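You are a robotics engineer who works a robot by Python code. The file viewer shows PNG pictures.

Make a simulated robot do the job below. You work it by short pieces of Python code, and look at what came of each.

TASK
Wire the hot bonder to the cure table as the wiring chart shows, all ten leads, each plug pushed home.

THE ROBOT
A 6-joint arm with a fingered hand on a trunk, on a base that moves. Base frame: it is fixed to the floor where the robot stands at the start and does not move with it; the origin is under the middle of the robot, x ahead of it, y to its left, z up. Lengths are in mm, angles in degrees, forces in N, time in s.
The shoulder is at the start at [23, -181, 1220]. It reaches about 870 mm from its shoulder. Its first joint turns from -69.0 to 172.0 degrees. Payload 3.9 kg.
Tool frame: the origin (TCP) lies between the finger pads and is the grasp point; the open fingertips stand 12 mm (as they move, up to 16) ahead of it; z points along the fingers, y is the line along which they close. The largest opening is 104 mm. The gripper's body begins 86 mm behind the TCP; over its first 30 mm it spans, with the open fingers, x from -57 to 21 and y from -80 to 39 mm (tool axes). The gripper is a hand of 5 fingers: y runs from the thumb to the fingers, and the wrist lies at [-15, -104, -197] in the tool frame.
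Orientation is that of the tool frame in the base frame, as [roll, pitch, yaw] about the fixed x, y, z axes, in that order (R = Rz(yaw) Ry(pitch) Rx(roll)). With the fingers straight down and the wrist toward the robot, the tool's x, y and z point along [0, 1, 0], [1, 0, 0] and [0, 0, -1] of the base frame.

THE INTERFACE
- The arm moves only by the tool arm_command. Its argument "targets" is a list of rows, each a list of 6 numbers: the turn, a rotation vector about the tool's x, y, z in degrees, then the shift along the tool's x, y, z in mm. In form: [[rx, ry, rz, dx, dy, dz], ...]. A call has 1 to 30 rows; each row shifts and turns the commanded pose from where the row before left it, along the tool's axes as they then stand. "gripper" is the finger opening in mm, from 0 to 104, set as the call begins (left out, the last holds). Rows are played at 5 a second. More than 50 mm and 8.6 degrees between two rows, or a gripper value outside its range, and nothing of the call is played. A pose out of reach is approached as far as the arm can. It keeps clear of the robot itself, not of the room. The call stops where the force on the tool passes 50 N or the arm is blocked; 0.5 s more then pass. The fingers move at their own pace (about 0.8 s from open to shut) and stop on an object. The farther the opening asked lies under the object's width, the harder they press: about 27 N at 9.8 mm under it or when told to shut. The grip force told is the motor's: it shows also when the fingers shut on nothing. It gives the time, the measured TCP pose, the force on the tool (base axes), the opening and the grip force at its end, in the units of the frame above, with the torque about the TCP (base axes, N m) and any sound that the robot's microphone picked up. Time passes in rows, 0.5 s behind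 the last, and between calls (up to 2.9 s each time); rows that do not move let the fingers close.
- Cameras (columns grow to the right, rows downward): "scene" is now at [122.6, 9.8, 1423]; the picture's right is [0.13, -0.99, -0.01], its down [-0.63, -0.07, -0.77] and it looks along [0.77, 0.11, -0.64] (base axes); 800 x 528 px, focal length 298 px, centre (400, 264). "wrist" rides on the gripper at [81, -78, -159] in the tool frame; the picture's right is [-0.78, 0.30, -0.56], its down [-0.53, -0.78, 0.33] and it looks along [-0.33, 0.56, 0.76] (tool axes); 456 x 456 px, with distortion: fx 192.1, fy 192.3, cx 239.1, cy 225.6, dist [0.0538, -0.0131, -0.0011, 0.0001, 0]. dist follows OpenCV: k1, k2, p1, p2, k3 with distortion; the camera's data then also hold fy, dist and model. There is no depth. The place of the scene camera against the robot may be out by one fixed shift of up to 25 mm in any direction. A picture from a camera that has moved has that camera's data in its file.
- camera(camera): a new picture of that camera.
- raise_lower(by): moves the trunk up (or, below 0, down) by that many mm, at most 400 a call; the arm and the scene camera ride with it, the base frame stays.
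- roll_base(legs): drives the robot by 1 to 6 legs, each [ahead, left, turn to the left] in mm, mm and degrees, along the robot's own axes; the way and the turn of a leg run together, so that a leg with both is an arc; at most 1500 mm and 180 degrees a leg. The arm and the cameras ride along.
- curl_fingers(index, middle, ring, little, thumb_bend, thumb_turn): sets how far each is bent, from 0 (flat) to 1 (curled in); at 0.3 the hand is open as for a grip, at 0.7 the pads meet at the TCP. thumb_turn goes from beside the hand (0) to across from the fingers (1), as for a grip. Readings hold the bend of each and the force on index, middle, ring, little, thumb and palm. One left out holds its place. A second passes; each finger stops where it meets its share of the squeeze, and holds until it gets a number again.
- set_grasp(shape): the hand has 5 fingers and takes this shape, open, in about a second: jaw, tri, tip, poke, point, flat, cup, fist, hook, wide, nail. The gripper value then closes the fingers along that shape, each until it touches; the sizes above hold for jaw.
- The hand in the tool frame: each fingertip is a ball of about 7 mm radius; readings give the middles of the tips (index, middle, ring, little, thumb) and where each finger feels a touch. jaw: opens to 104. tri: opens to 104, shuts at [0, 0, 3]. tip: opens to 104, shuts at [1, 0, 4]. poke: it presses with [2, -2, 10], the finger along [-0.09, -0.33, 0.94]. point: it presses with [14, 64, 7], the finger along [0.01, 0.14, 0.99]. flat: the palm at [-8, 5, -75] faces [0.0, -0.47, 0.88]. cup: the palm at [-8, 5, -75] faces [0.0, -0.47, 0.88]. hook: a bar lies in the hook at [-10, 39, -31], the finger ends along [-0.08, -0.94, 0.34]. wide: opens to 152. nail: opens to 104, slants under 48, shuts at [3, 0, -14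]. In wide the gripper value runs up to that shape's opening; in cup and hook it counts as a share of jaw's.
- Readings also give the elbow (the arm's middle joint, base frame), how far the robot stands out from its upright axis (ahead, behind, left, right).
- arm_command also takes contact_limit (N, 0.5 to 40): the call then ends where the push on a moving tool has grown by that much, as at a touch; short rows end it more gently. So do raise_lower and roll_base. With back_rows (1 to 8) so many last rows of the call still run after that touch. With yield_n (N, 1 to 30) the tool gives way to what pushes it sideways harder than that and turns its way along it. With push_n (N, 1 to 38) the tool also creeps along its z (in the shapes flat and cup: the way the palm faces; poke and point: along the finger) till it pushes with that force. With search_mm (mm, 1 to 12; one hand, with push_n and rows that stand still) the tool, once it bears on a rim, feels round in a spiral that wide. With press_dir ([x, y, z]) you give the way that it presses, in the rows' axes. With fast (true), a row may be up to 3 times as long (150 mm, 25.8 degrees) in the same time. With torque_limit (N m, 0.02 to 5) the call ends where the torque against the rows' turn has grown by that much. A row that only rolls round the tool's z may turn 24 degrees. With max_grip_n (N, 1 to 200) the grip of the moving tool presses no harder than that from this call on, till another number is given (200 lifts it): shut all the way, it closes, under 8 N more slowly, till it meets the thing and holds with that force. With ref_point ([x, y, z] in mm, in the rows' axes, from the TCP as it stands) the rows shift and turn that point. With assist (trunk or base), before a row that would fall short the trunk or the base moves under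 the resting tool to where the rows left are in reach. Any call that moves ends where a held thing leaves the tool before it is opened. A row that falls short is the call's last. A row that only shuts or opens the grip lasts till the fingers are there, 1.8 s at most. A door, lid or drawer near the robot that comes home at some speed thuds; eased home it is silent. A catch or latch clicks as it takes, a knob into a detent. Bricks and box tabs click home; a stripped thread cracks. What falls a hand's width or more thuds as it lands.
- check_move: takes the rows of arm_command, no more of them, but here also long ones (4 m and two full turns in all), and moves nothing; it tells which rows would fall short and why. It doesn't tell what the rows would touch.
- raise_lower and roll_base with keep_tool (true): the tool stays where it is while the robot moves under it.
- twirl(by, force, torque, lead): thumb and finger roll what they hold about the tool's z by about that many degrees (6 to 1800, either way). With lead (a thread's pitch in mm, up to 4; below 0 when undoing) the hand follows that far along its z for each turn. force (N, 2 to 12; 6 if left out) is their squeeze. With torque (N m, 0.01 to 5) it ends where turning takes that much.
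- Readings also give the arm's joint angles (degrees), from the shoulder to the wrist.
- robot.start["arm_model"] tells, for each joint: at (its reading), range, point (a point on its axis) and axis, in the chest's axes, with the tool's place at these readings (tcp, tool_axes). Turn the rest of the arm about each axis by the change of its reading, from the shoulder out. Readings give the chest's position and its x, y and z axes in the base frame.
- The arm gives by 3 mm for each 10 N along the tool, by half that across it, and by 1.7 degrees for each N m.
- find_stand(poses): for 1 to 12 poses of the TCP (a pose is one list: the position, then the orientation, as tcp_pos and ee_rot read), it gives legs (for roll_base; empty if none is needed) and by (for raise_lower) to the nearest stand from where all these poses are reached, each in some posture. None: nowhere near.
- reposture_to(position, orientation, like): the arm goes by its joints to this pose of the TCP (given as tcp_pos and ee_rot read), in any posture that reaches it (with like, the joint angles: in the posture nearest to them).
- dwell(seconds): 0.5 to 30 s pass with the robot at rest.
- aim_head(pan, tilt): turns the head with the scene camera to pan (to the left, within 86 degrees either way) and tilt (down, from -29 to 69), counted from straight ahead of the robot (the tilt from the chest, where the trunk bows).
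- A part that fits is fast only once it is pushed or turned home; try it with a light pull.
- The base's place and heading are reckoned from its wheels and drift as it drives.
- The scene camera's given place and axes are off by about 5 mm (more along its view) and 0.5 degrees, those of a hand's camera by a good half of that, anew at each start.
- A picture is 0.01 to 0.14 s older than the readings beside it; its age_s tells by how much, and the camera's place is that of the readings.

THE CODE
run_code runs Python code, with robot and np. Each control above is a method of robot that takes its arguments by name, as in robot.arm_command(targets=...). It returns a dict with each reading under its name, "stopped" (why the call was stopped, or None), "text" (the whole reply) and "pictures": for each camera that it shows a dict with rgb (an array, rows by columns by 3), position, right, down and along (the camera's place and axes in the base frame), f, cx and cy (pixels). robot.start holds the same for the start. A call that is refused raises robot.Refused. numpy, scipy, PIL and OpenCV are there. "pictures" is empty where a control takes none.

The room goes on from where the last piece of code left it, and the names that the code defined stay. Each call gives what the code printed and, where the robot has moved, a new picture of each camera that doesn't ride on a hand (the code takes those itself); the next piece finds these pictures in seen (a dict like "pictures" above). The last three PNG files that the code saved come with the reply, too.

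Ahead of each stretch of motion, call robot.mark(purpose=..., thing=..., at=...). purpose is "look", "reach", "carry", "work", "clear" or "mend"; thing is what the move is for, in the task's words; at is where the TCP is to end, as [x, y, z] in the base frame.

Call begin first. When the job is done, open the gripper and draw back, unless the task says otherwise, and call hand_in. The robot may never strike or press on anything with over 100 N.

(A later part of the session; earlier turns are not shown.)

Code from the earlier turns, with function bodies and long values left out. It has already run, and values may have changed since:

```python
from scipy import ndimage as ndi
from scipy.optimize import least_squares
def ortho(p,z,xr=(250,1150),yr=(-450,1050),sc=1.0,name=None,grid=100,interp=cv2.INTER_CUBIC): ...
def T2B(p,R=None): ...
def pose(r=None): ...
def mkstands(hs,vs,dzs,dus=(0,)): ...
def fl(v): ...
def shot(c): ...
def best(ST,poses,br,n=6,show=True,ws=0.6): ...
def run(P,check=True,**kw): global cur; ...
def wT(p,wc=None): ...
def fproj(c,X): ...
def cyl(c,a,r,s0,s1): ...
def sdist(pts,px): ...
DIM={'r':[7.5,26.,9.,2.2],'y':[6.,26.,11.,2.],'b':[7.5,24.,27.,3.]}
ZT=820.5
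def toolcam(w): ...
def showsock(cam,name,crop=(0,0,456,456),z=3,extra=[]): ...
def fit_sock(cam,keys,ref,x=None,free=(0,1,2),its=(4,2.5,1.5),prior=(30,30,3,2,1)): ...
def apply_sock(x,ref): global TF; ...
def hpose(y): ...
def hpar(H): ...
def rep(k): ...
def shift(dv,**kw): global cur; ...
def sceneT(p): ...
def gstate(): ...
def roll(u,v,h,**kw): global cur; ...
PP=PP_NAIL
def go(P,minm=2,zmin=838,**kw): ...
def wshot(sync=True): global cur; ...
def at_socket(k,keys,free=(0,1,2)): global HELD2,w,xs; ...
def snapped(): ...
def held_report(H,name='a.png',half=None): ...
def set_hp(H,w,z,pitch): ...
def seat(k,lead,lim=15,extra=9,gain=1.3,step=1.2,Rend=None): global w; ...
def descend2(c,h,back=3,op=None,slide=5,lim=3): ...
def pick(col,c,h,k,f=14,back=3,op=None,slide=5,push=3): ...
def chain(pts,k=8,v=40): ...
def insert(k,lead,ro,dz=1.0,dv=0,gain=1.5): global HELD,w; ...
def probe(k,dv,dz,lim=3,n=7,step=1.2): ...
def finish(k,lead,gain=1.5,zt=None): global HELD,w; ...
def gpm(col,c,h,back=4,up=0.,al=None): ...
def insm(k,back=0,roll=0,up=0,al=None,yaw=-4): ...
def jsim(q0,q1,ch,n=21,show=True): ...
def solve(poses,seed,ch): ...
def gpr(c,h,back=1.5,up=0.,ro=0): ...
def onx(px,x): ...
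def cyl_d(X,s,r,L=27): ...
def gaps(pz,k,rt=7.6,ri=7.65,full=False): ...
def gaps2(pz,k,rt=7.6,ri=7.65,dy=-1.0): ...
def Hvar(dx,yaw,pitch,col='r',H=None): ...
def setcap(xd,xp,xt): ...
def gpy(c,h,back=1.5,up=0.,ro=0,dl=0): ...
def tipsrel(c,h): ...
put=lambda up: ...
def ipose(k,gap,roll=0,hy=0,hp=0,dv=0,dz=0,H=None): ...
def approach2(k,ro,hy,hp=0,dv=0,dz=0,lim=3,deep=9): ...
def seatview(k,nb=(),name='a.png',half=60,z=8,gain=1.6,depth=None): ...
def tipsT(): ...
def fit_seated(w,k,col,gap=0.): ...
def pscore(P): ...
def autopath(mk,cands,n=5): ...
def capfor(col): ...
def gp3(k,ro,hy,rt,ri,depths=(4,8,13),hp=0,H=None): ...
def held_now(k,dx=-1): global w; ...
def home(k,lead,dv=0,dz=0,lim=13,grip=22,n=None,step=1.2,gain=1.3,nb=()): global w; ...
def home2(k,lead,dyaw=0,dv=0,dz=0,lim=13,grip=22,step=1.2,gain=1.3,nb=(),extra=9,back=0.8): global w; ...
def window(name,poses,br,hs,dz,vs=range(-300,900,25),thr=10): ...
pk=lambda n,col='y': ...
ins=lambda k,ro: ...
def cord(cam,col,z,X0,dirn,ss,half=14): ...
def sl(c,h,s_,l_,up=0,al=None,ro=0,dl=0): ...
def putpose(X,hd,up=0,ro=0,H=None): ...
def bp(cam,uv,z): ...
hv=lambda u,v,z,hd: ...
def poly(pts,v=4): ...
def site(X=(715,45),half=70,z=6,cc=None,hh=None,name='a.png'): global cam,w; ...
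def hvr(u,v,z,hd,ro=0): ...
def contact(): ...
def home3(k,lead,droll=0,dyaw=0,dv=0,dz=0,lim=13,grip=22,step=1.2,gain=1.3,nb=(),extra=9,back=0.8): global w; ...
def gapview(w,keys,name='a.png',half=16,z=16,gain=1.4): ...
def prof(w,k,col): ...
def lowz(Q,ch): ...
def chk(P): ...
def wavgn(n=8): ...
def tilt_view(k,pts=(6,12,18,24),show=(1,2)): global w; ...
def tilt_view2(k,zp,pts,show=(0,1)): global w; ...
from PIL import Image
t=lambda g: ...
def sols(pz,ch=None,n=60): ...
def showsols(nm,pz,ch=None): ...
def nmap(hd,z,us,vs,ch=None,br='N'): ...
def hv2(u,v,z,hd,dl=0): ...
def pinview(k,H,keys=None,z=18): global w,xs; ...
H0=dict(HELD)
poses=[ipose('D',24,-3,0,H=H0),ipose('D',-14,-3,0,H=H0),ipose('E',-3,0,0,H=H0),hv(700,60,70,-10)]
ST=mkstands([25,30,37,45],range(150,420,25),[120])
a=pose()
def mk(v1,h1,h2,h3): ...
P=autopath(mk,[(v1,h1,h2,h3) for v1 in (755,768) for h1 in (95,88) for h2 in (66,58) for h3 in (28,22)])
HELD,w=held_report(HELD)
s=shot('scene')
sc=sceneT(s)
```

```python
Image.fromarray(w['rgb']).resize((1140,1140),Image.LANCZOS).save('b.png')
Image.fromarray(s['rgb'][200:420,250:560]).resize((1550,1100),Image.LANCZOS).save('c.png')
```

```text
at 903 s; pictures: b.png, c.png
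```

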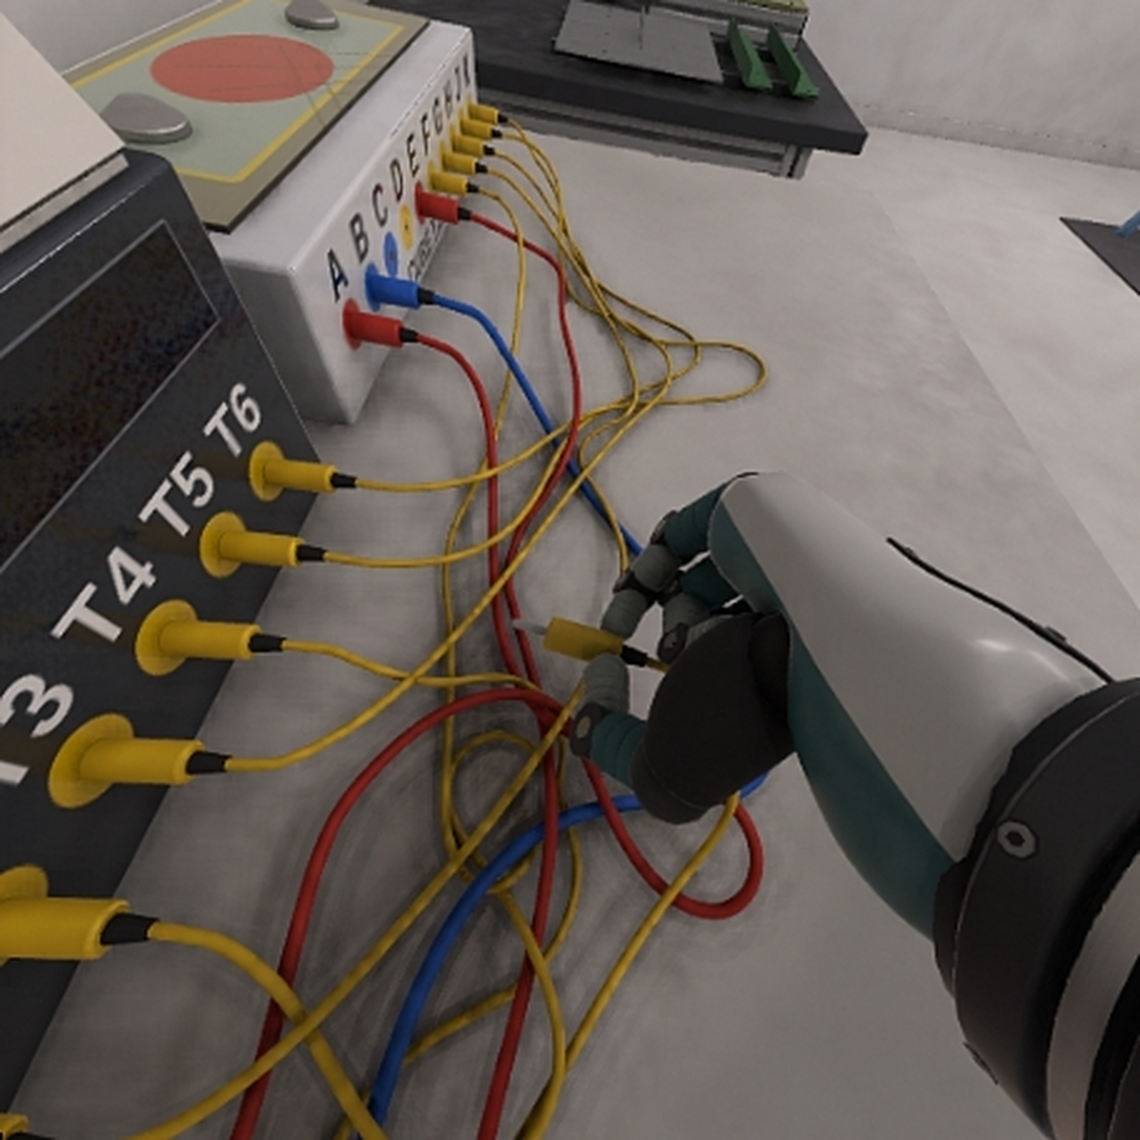

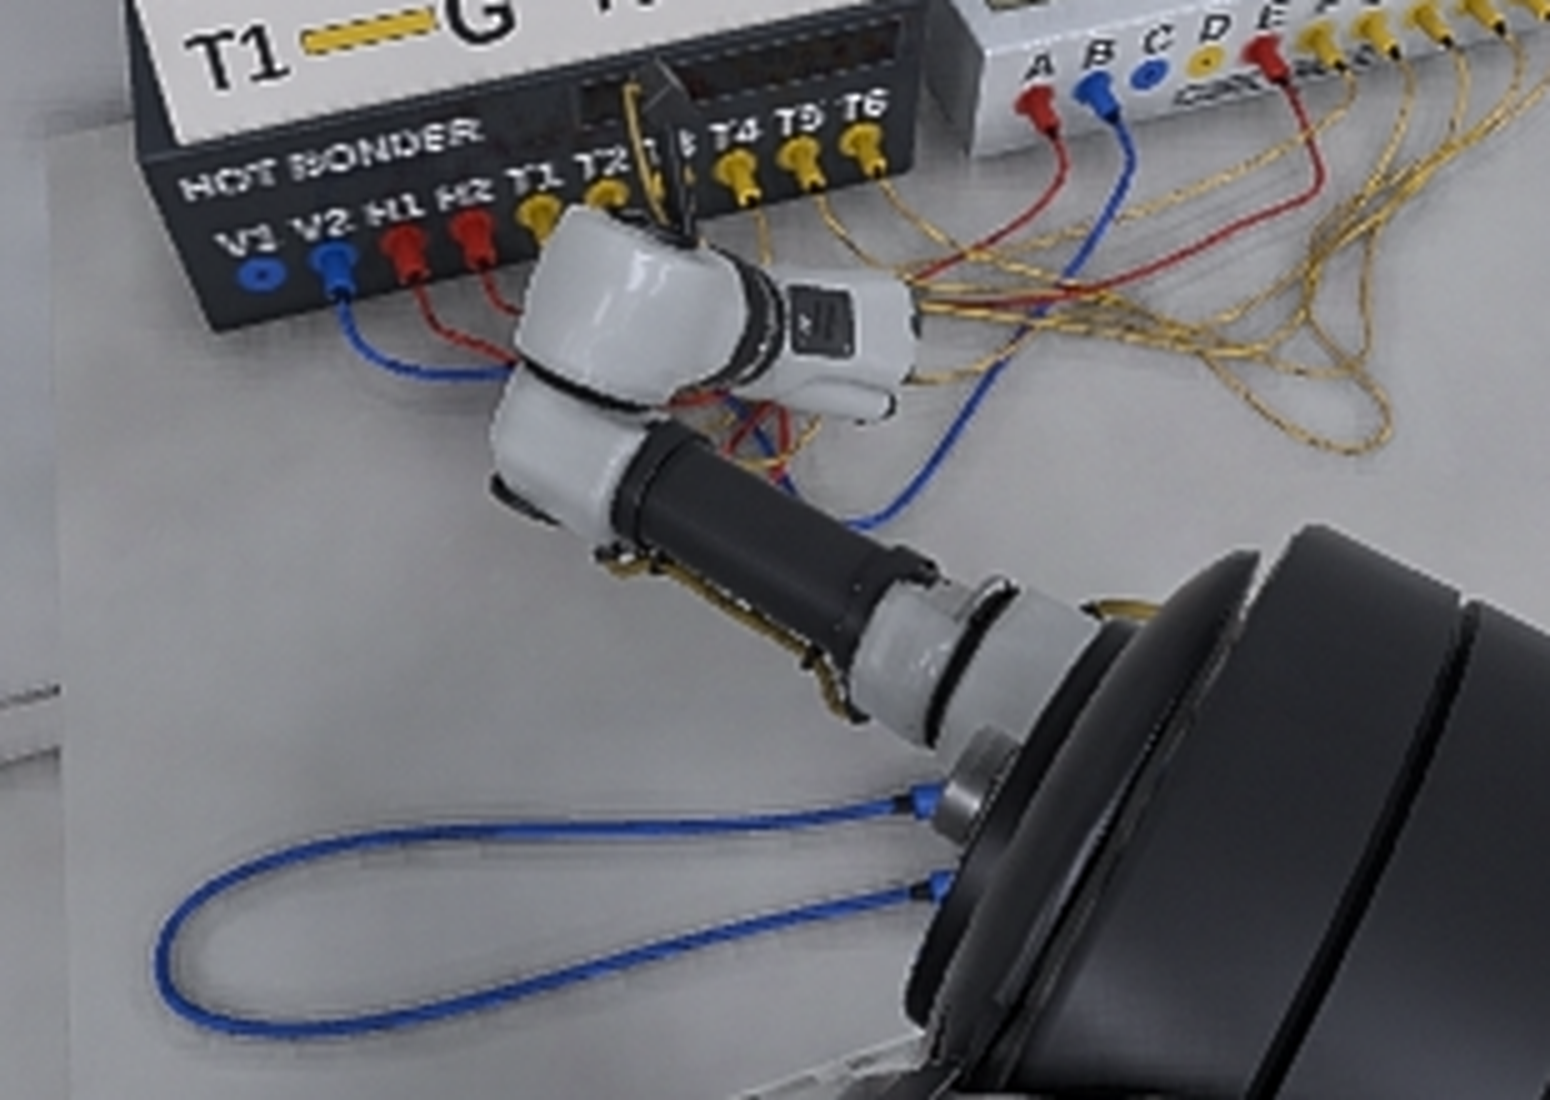

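```python
ok=roll(119,330,37,contact_limit=4.5);gstate();print((pose()[0]+pose()[1]@PP).round());HELD2,w=held_report(HELD)
xs,n,e=fit_sock(wT(w),['C','D'],'D',free=(0,1),its=(14,8,4,2.5,1.5));print(xs.round(2),n,e)
showsock(wT(w),'b.png',z=2)
s=shot('scene');Image.fromarray(s['rgb']).resize((1600,1056),Image.LANCZOS).save('c.png')
```

```text
legs [[-119.511, -182.703, 0.162]] excess -2.1 clear 104
stand [125. 321.  37. 119.]
t 907.9 z 873.3 w 6.6 grip 5.8 [5.1, 0.1, 0.0, 0.1, 5.2, 0.1] tips [4.0, 8.9, -13.8] [3.2, -13.5, -15.0] touch [[2.3, 4.2, -13.6], None, None, None, [3.2, -6.1, -12.8]] F [-0.4  0.3 -0.8] None
[714.  67. 887.]
held [ 5.9  2.8 13.5  0.2 -0. ] 0.12 | pitch free [ 5.7  2.8 13.5 -2.  -4.5] 0.07 | contacts mid [-3.8  0.9 12.9]
[-2.81 -2.48  0.    0.    0.  ] {'C': 61, 'D': 55} 0.09467829671133643
at 908 s; pictures: scene, a.png, b.png, c.png
```

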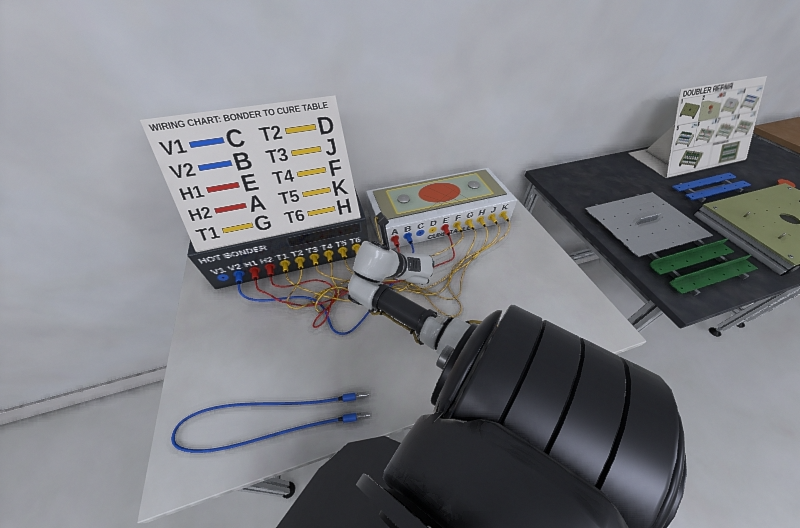

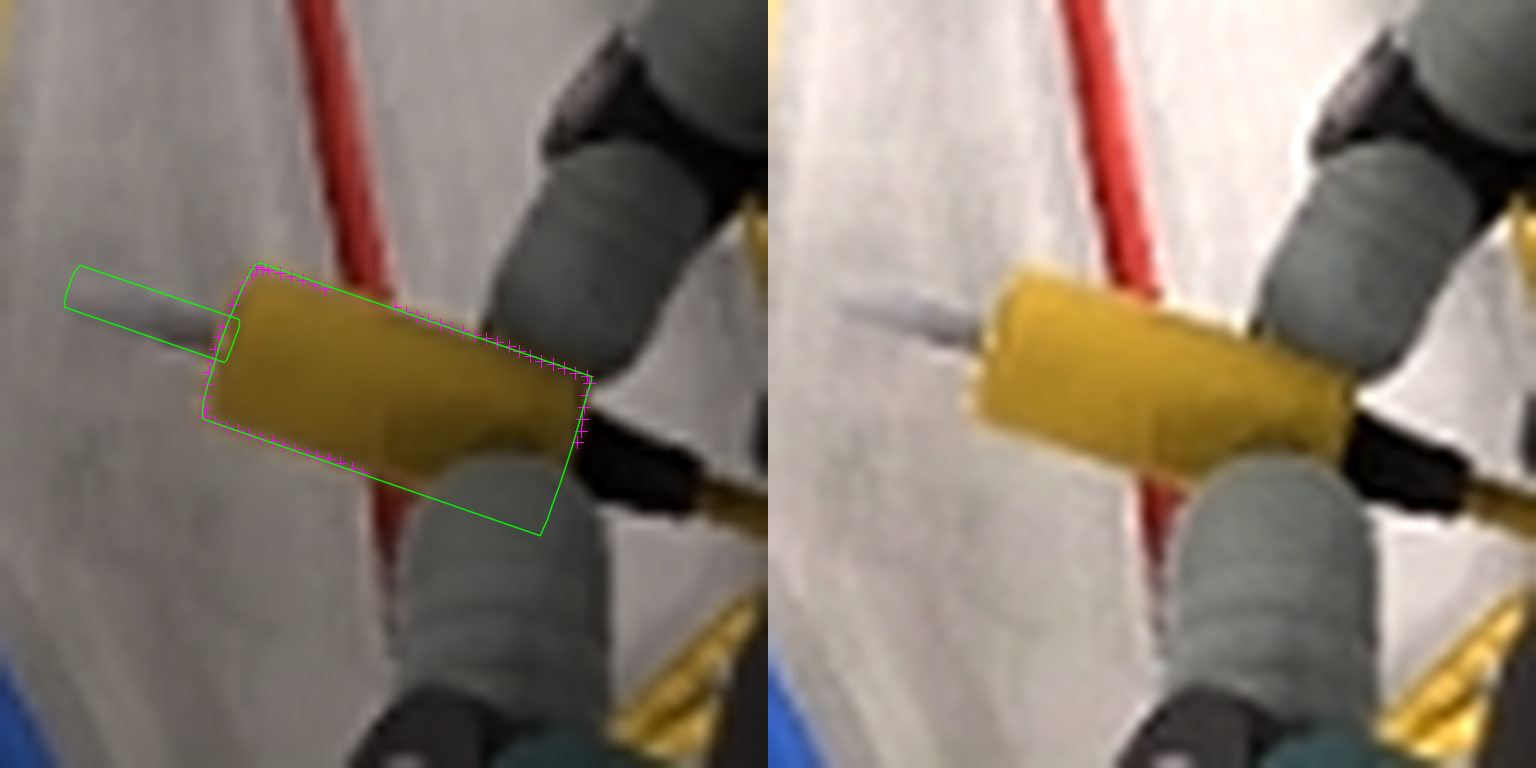

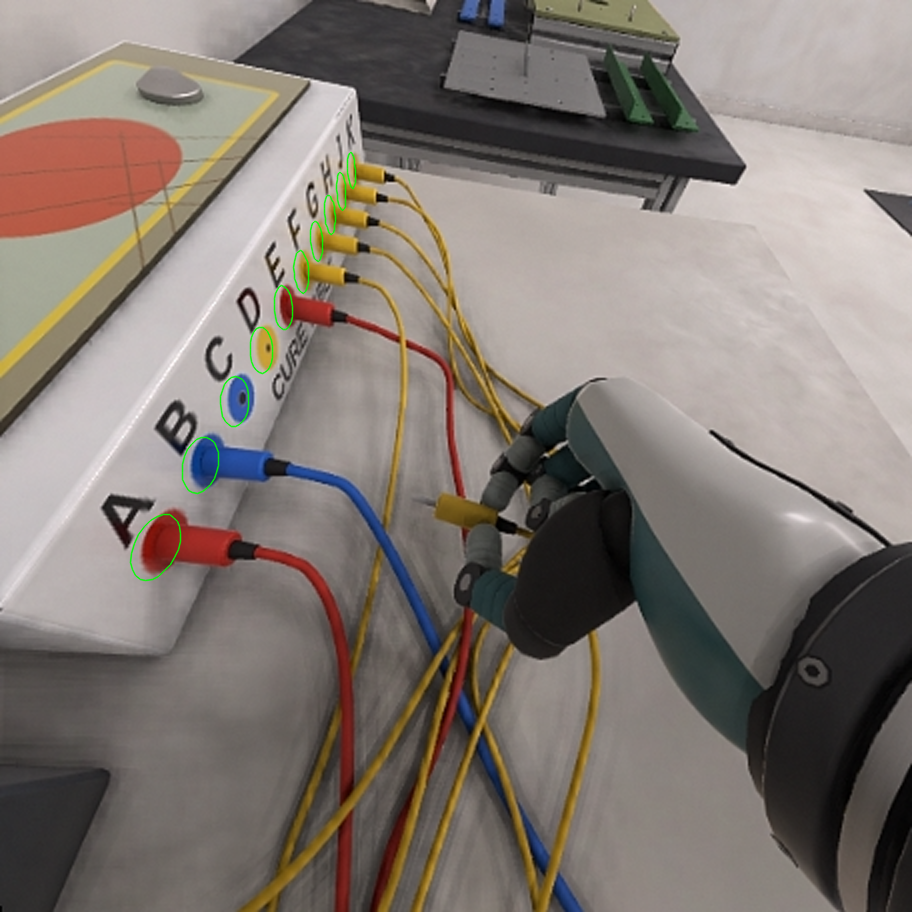

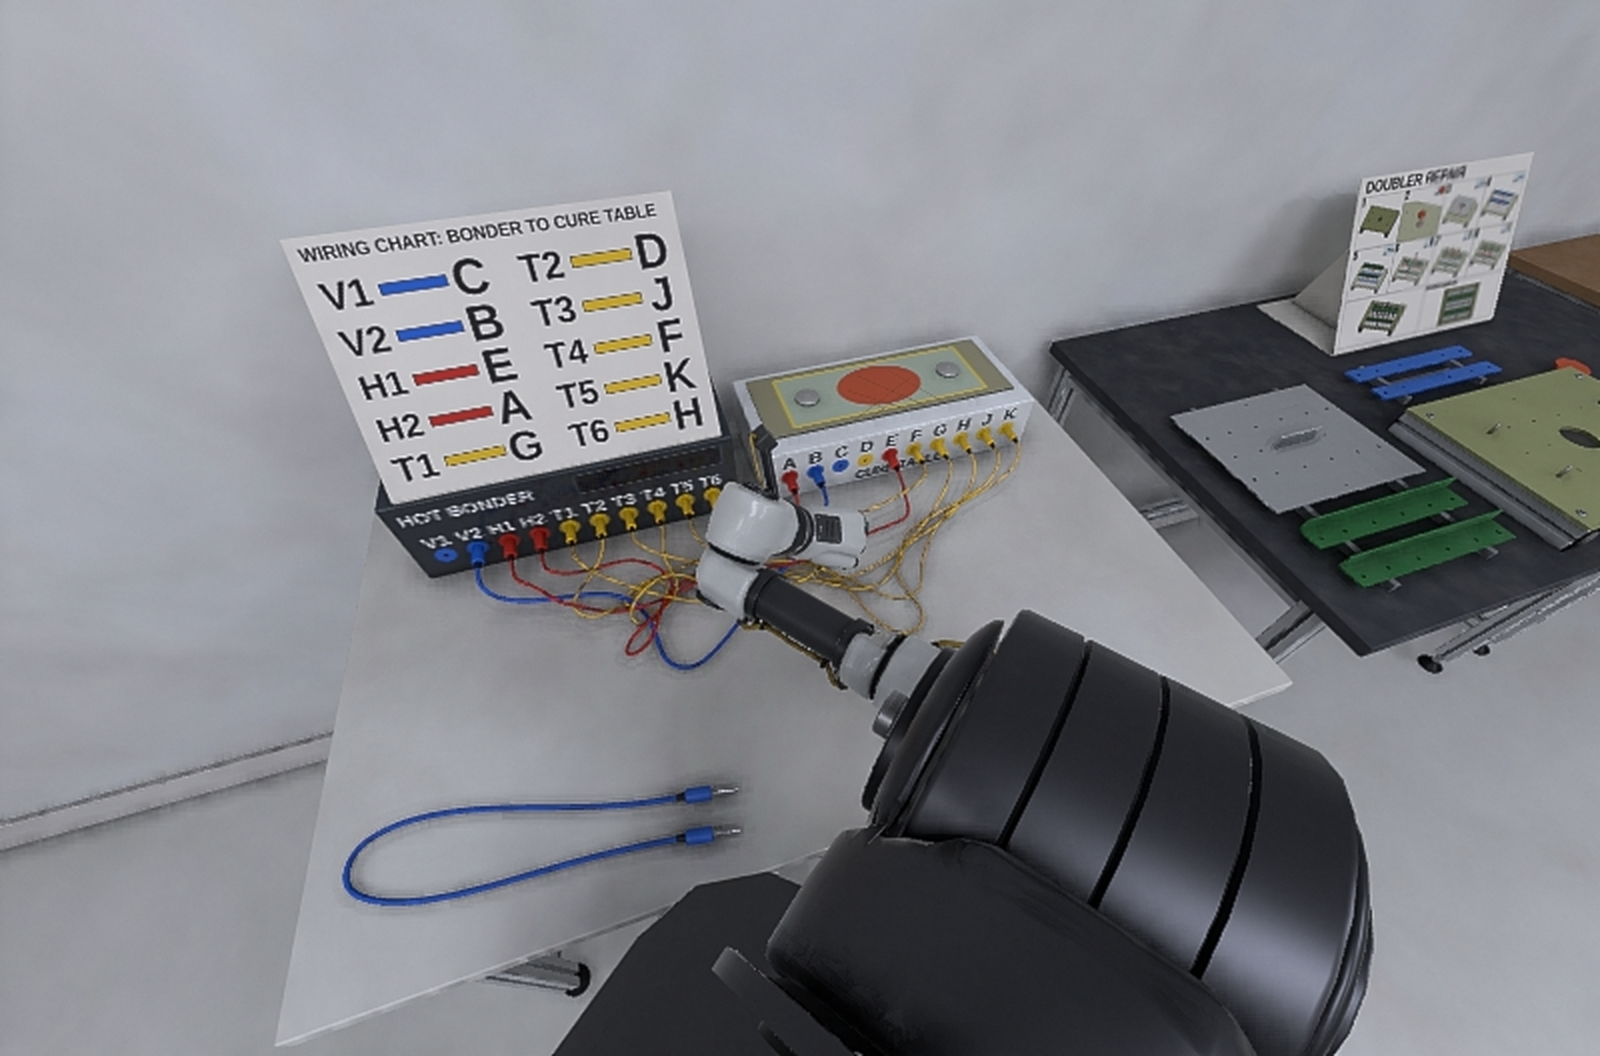

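```python
apply_sock(xs,'D');HELD=HELD2
w=wavgn(8)
for k,cl in [('A','r'),('B','b'),('E','r'),('F','y'),('G','y'),('H','y'),('J','y'),('K','y')]: fit_seated(w,k,cl)
H0=dict(HELD);H0['c'],H0['a']=hpose([5.7,2,12.5,0,1])
for ro,hy in [(0,0),(-2,0),(-3,0),(-3,-2),(-5,-1)]: print(ro,hy,gp3('D',ro,hy,0.1,7.65,H=H0,hp=1))
tg=ipose('D',22,-3.5,0,1,H=H0);pre=ipose('D',48,-2,-5,0,dv=4,dz=10,H=H0)
P=chain([pose(),hv(735,0,64,-12),pre,tg],v=30);print(chk(P))
ok=go(P,contact_limit=4);gstate();at_socket('D',['C','D'])
```

```text
A centre [-13.6   0.7   0. ] yaw,pitch [-2.9 -0. ] 0.07
B centre [-13.1  -0.2  -0. ] yaw,pitch [-0.1 -0. ] 0.05
E centre [-11.5   1.3   0. ] yaw,pitch [-5.1 -0. ] 0.11
F centre [-10.9   0.2   0. ] yaw,pitch [-1.4 -0. ] 0.25
G centre [-11.3   0.4   0. ] yaw,pitch [-0.9 -0. ] 0.22
H centre [-12.    1.1   0. ] yaw,pitch [-3.6 -0. ] 0.13
J centre [-12.5   0.8   0. ] yaw,pitch [-5.9 -0. ] 0.21
K centre [-13.1   0.6   0. ] yaw,pitch [-6.4 -0. ] 0.28
0 0 [(7.9, 6.1), (5.4, 4.3), (3.4, 3.2)]
-2 0 [(7.3, 6.8), (4.8, 5.1), (2.7, 4.2)]
-3 0 [(7.1, 7.2), (4.5, 5.6), (2.3, 4.7)]
-3 -2 [(5.4, 8.6), (2.8, 6.9), (0.7, 5.8)]
-5 -1 [(5.8, 8.5), (3.1, 7.0), (0.9, 6.2)]
(True, 'every row is in reach\nfingertips at the last pose, as now bent (base frame): [[794.0, 130.0, 868.0], [761.0, 135.0, 902.0], [743.0, 133.0, 899.0], [730.0, 132.0')
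{'n': 7, 'err': np.float64(0.0), 'margin': [59.0, 55.0, 58.0, 153.0, 18.0, 23.0], 'clear': 77, 'sigma': 76, 'step': 7, 'zmin': 853, 'qend': [0.0, 41.0, 63.0, -7.0, -69.0, 136.0]}
t 915.0 z 852.4 w 6.9 grip 6.1 [5.3, 0.0, 0.0, 0.0, 6.8, 0.0] tips [4.0, 8.9, -13.8] [4.3, -13.2, -13.8] touch [[3.5, 4.6, -11.1], None, None, None, [2.9, -7.9, -13.5]] F [-1.4  0.7 -0.1] None
held [ 6.   2.  13.5 -7.  -0. ] 0.11 | pitch free [ 6.   2.  13.5 -7.4 -1.1] 0.1 | contacts mid [-2.9  1.7 12.4]
sock [-0.26 -0.7  -0.25  0.    0.  ] {'C': 84, 'D': 66} 0.07
at 916 s; pictures: scene, a.png, b.png
```

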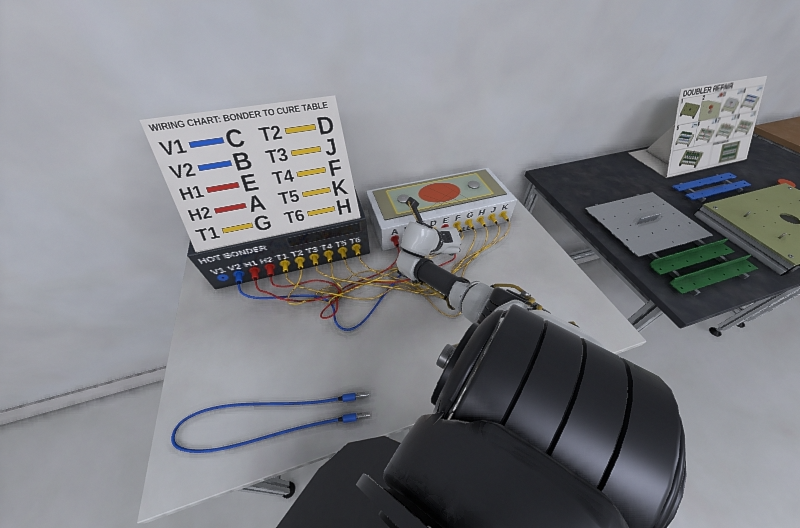

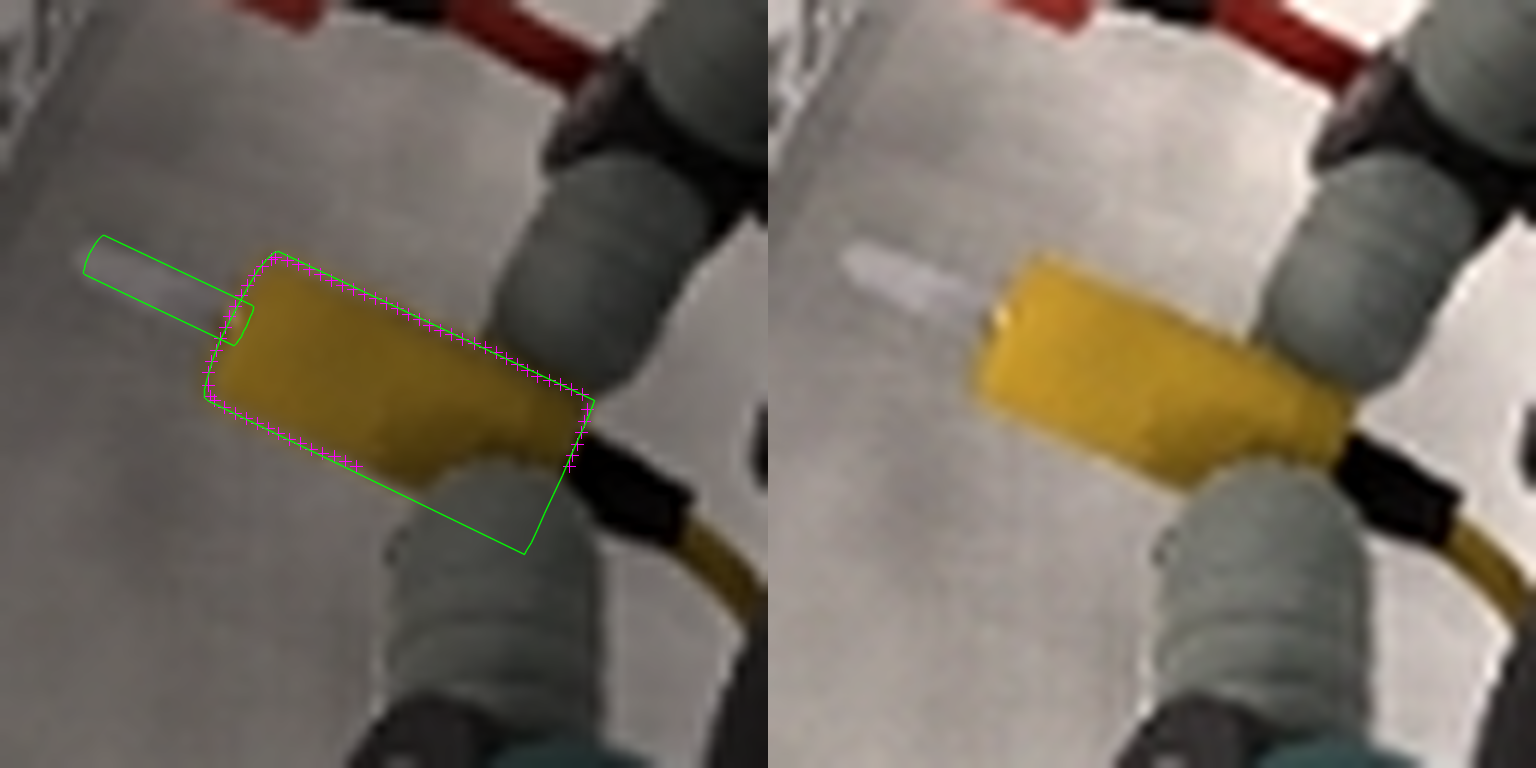

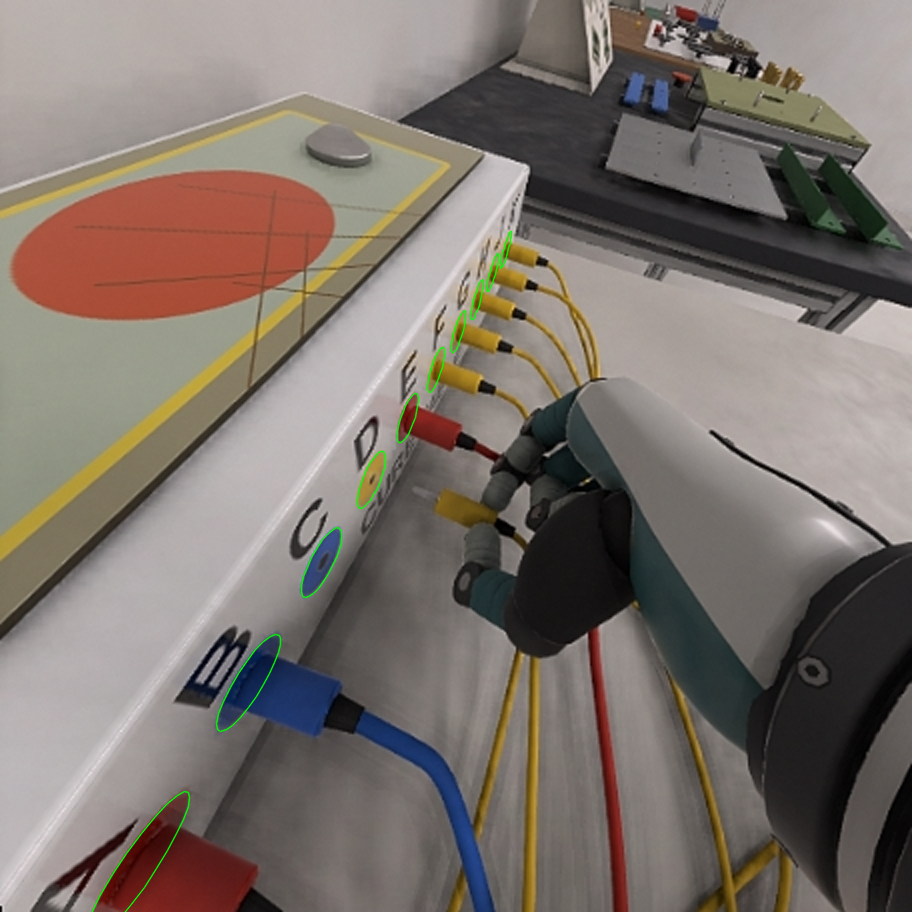

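```python
HELD=HELD2
res=tilt_view2('D',12.6,[-4,0,3,6],show=(1,3))
gapview(w,['A','B','E','F','G','H'],name='b.png')
for k,cl in [('B','b'),('E','r'),('F','y'),('G','y'),('H','y'),('J','y'),('K','y')]: fit_seated(w,k,cl)
```

```text
held [  5.7   1.1  12.1 -12.1  -4. ]
    0.052 [-21.7  -5.6  -2. ]
held [  5.7   1.4  12.6 -10.3   0. ]
    0.072 [-21.4  -4.4   0.3]
held [ 5.8  1.5 13.  -8.9  3. ]
    0.083 [-21.3  -3.5   2. ]
held [ 6.   1.7 13.4 -7.6  6. ]
    0.085 [-21.   -2.7   3.8]
A out of view [ 81 434]
B centre [-13.1   0.   -0. ] yaw,pitch [-0.3  0. ] 0.41
E centre [-14.5   1.1  -0. ] yaw,pitch [-3.8  0.2] 0.09
F centre [-13.7   0.1  -0. ] yaw,pitch [-0.7  0. ] 0.08
G centre [-14.   -0.1   0. ] yaw,pitch [-0.5  0. ] 0.13
H centre [-13.9   0.5  -0. ] yaw,pitch [-0.5  0. ] 0.08
J centre [-12.3   0.1  -0. ] yaw,pitch [-1.8  0.1] 0.07
K centre [-12.7  -0.2  -0. ] yaw,pitch [-3.4  0.2] 0.11
at 916 s; pictures: a.png, b.png
```

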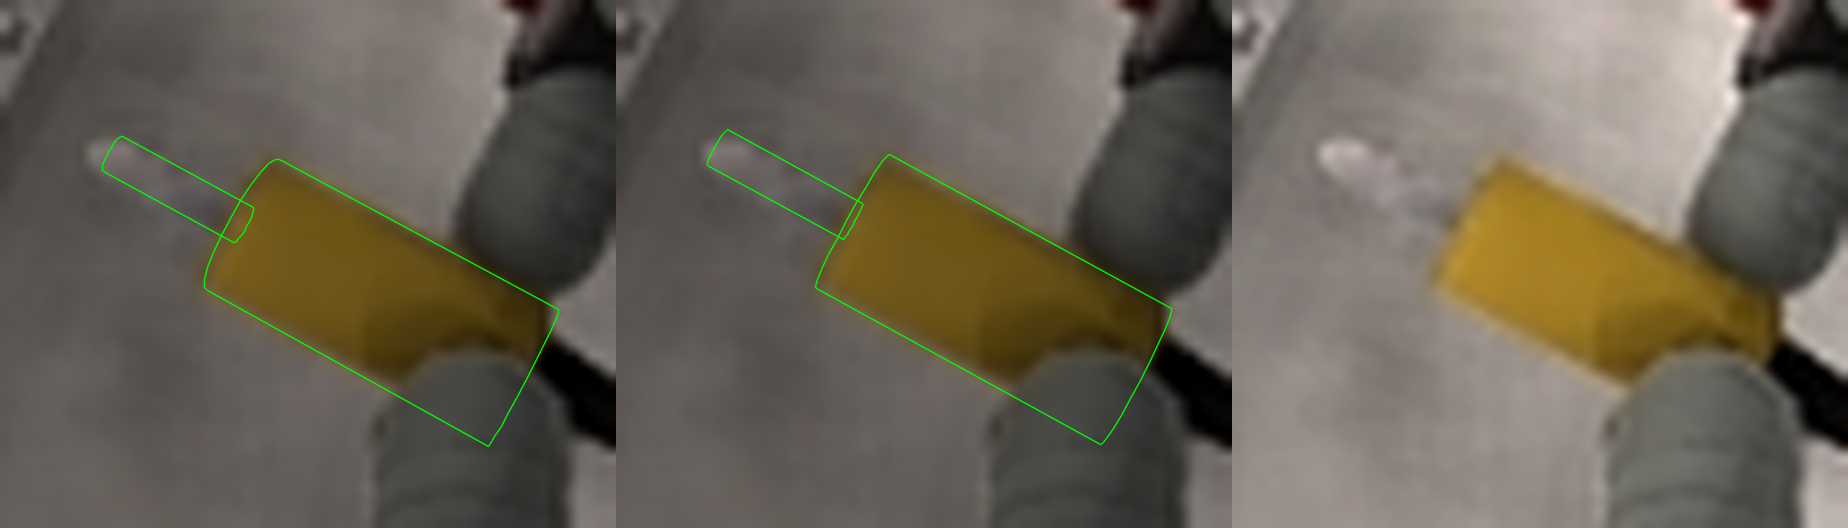

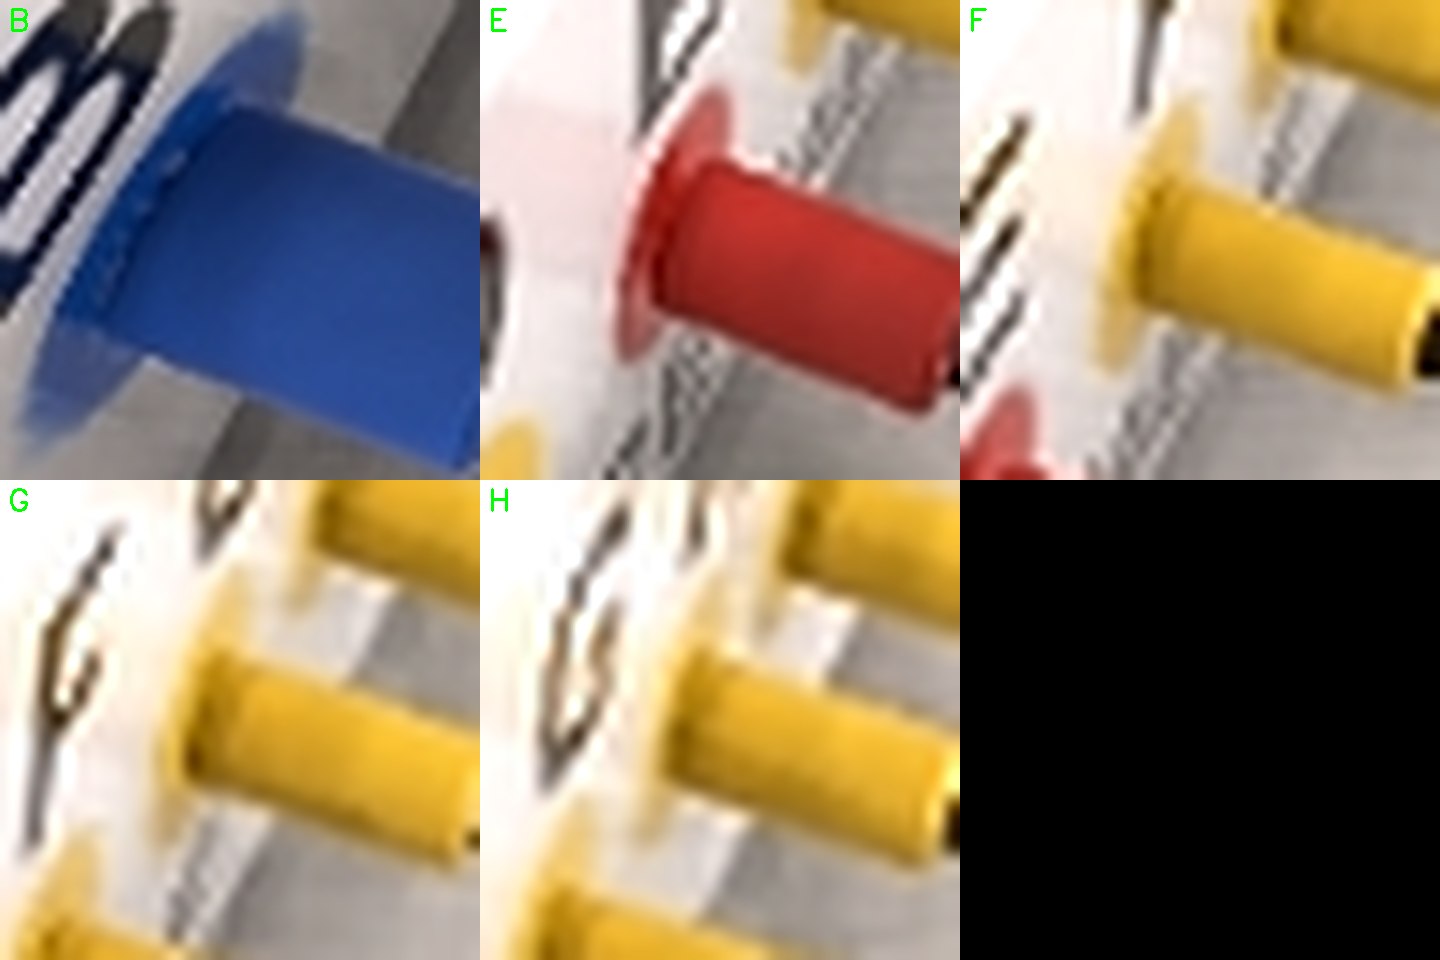

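```python
def render_pitch(w,H,zp,pts=(-6,-3,0,3,6,9,12),col='y'):
    cam=toolcam(w);r,L=DIM[col][:2];rgb=w['rgb'].astype(float)
    ch_=(rgb[...,0]+rgb[...,1])/2-rgb[...,2] if col=='y' else rgb[...,2]-(rgb[...,0]+rgb[...,1])/2
    m=fproj(cam,(H['c']+H['a']*L/2)[None])[0];x0,y0=(m-16).astype(int);yy,xx=np.mgrid[y0:y0+32,x0:x0+32];E=np.c_[xx.ravel(),yy.ravel()].astype(float)
    ax=np.diff(fproj(cam,np.array([H['c'],H['c']+H['a']])),axis=0)[0];ax/=np.linalg.norm(ax);s_=(E-m)@ax;l_=(E-m)@[-ax[1],ax[0]]
    keep=(s_>-10)&(s_<5)&(np.abs(l_)<11);obs=ch_[yy,xx].ravel()[keep];out=[]
    S=4;fy,fx=np.mgrid[0:32*S,0:32*S];F=np.c_[x0+(fx.ravel()+0.5)/S-0.5,y0+(fy.ravel()+0.5)/S-0.5]
    for pt in pts:
        def rs(v,ret=False):
            y=[v[0],v[1],zp+8*np.sin(np.radians(pt)),v[2],pt];c_,a_=hpose(y);d=sdist(fproj(cam,cyl(c_,a_,r+v[4],-L/2,L/2)),F).reshape(32*S,32*S)
            M=np.clip(0.5-d*S,0,1);M=ndi.gaussian_filter(M,abs(v[3])*S).reshape(32,S,32,S).mean((1,3)).ravel()[keep]
            lk=l_[keep]/6;A=np.c_[np.ones_like(M),M,M*lk,M*lk**2,M*s_[keep]/10];co=np.linalg.lstsq(A,obs,rcond=None)[0];return A@co-obs
        y0_=hpar(H);g=least_squares(rs,[y0_[0],y0_[1],y0_[3]+0.45*(pt-y0_[4]),0.9,0.05],diff_step=None,x_scale=[1,1,2,0.3,0.3],max_nfev=25);out.append(np.sqrt(np.mean(g.fun**2)));print(pt,g.x.round(2),round(out[-1],3))
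    return out
_=render_pitch(w,res[1],12.6,pts=(-3,0,3,6,9,12,15))
```

```text
-3 [ 5.64  0.84 -9.52  1.11 -0.07] 1.992
0 [ 5.73  1.06 -8.41  1.1  -0.08] 1.82
3 [ 5.85  1.25 -7.13  1.1  -0.11] 1.713
6 [ 6.02  1.43 -5.88  1.1  -0.14] 1.69
9 [ 6.23  1.59 -4.5   1.11 -0.18] 1.758
12 [ 6.01  1.81 -2.97  1.1  -0.2 ] 1.727
15 [ 5.73  2.04 -1.46  1.1  -0.23] 1.727
at 916 s; pictures: none, as the robot has not moved
```

```python
w=wshot();HELD=set_hp(res[1],w,12.6+0.6,4.5)
print(gp3('D',-5,5.5,0.1,7.65,hp=4))
approach2('D',-5,5.5,4,dv=0.3,dz=0.2,deep=9,lim=3.5)
print(contact());gstate();H1,yaw=held_now('D');H1=pinview('D',H1,['C','D'])
```

```text
held [ 5.9  1.6 13.2 -8.2  4.5]
[(8.4, 7.6), (5.3, 6.6), (2.2, 6.4)]
STOP stopped in row 8: the force on the tool changed by as much as was asked; the commanded pose now lies on the row's line, as far along as the tool got
tip-socket [-0.6  1.7 -0.2] F [-0.3  1.2 -0.2] w 6.9 touch [[5.3, 4.9, -8.6], [2.5, -6.9, -10.8]] ["stopped in row 8: the force on the tool changed by as much as was asked; the commanded pose now lies on the row's line, as far along as the tool got"]
(array([-0.3,  1.2, -0.2]), [[828.0, -58.0, 872.0], [823.0, -39.0, 869.0], [817.0, -20.0, 866.0]])
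t 918.5 z 851.7 w 6.9 grip 11.2 [9.4, 0.0, 0.0, 0.0, 10.3, 0.0] tips [4.0, 8.9, -13.8] [0.8, -10.9, -14.6] touch [[5.3, 4.9, -8.6], None, None, None, [2.5, -6.9, -10.8]] F [-0.3  1.2 -0.2] stopped in row 8: the force on the tool changed by as much as was asked; the commanded pose now lies on the row's line, as far along as the tool got
held [ 4.   1.8 13.2 -6.8  4.5] 0.11 tip [-2.   2.6  0.3] world yaw -1.2 F [-0.3  1.2 -0.2]
sock [-0.42  0.79  0.    0.    0.  ] {'C': 71, 'D': 60} 0.14
held [ 4.   1.9 13.2 -6.9  4.5] 0.11 tip rel seen socket [-1.6  1.8  0.3]
at 919 s; pictures: scene, a.png
```

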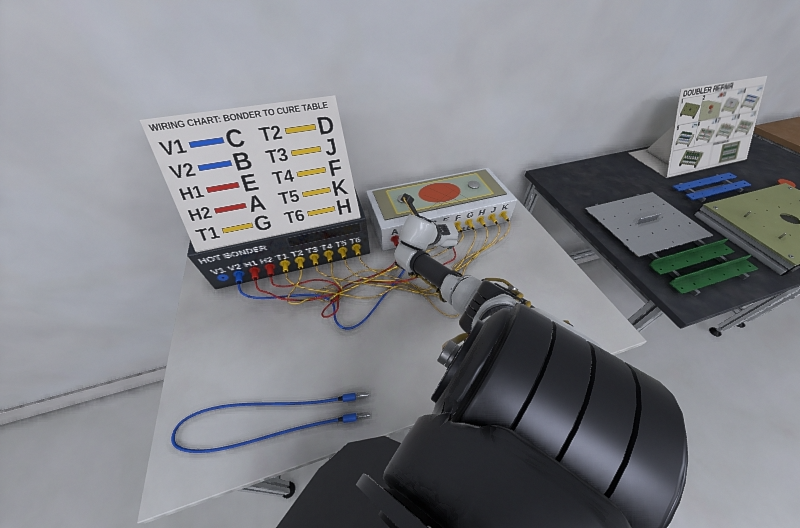

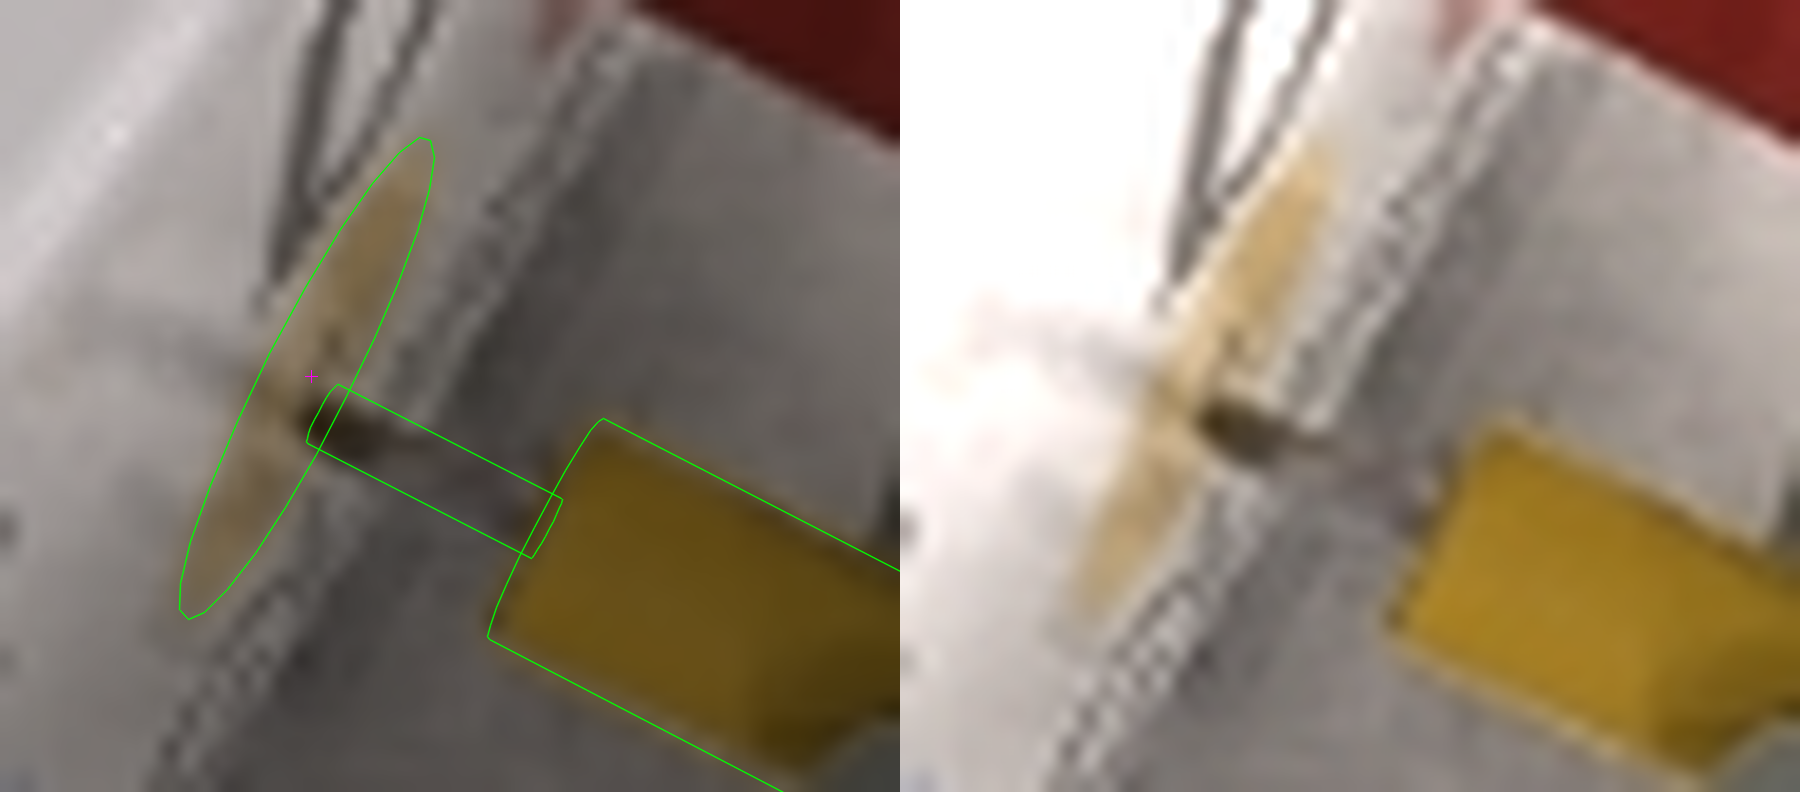

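```python
apply_sock(xs,'D');HELD=H1
a=pose();d=np.array([0,-1.5,0.5])
P=[(a[0]+[-1.3,0,0]+0.3*d,a[1]),(a[0]+[-1.5,0,0]+d,a[1])]+[(a[0]+[-1.5+1.25*i,0,0]+d,a[1]) for i in range(1,12)]
run(P,contact_limit=4.5);rep('D');print(contact());gstate();H1,yaw=held_now('D');H1=pinview('D',H1,['C','D'])
```

```text
STOP stopped in row 12: the force on the tool changed by as much as was asked; the commanded pose now lies on the row's line, as far along as the tool got
tip-socket [3.7 0.5 1.7] F [-1.8  0.7  0.8] w 6.1 touch [[4.7, 5.0, -8.6], [0.1, -7.5, -10.1]] ["stopped in row 12: the force on the tool changed by as much as was asked; the commanded pose now lies on the row's line, as far along as the tool got"]
(array([-1.8,  0.7,  0.8]), [[849.0, -67.0, 867.0], [832.0, -60.0, 875.0], [815.0, -53.0, 882.0]])
t 921.5 z 853.5 w 6.1 grip 14.1 [12.1, 0.0, 0.0, 0.0, 13.1, 0.0] tips [4.0, 8.9, -13.8] [0.8, -10.9, -14.6] touch [[4.7, 5.0, -8.6], None, None, None, [0.1, -7.5, -10.1]] F [-1.8  0.7  0.8] stopped in row 12: the force on the tool changed by as much as was asked; the commanded pose now lies on the row's line, as far along as the tool got
held [ 3.7  1.8 13.2 -8.1  4.5] 0.11 tip [ 2.9 -0.3  1.3] world yaw -2.5 F [-1.8  0.7  0.8]
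sock [ 0.12 -0.2   0.    0.    0.  ] {'C': 73, 'D': 57} 0.16
held [ 3.7  1.8 13.2 -8.1  4.5] 0.08 tip rel seen socket [ 2.8 -0.1  1.3]
at 921 s; pictures: scene, a.png
```

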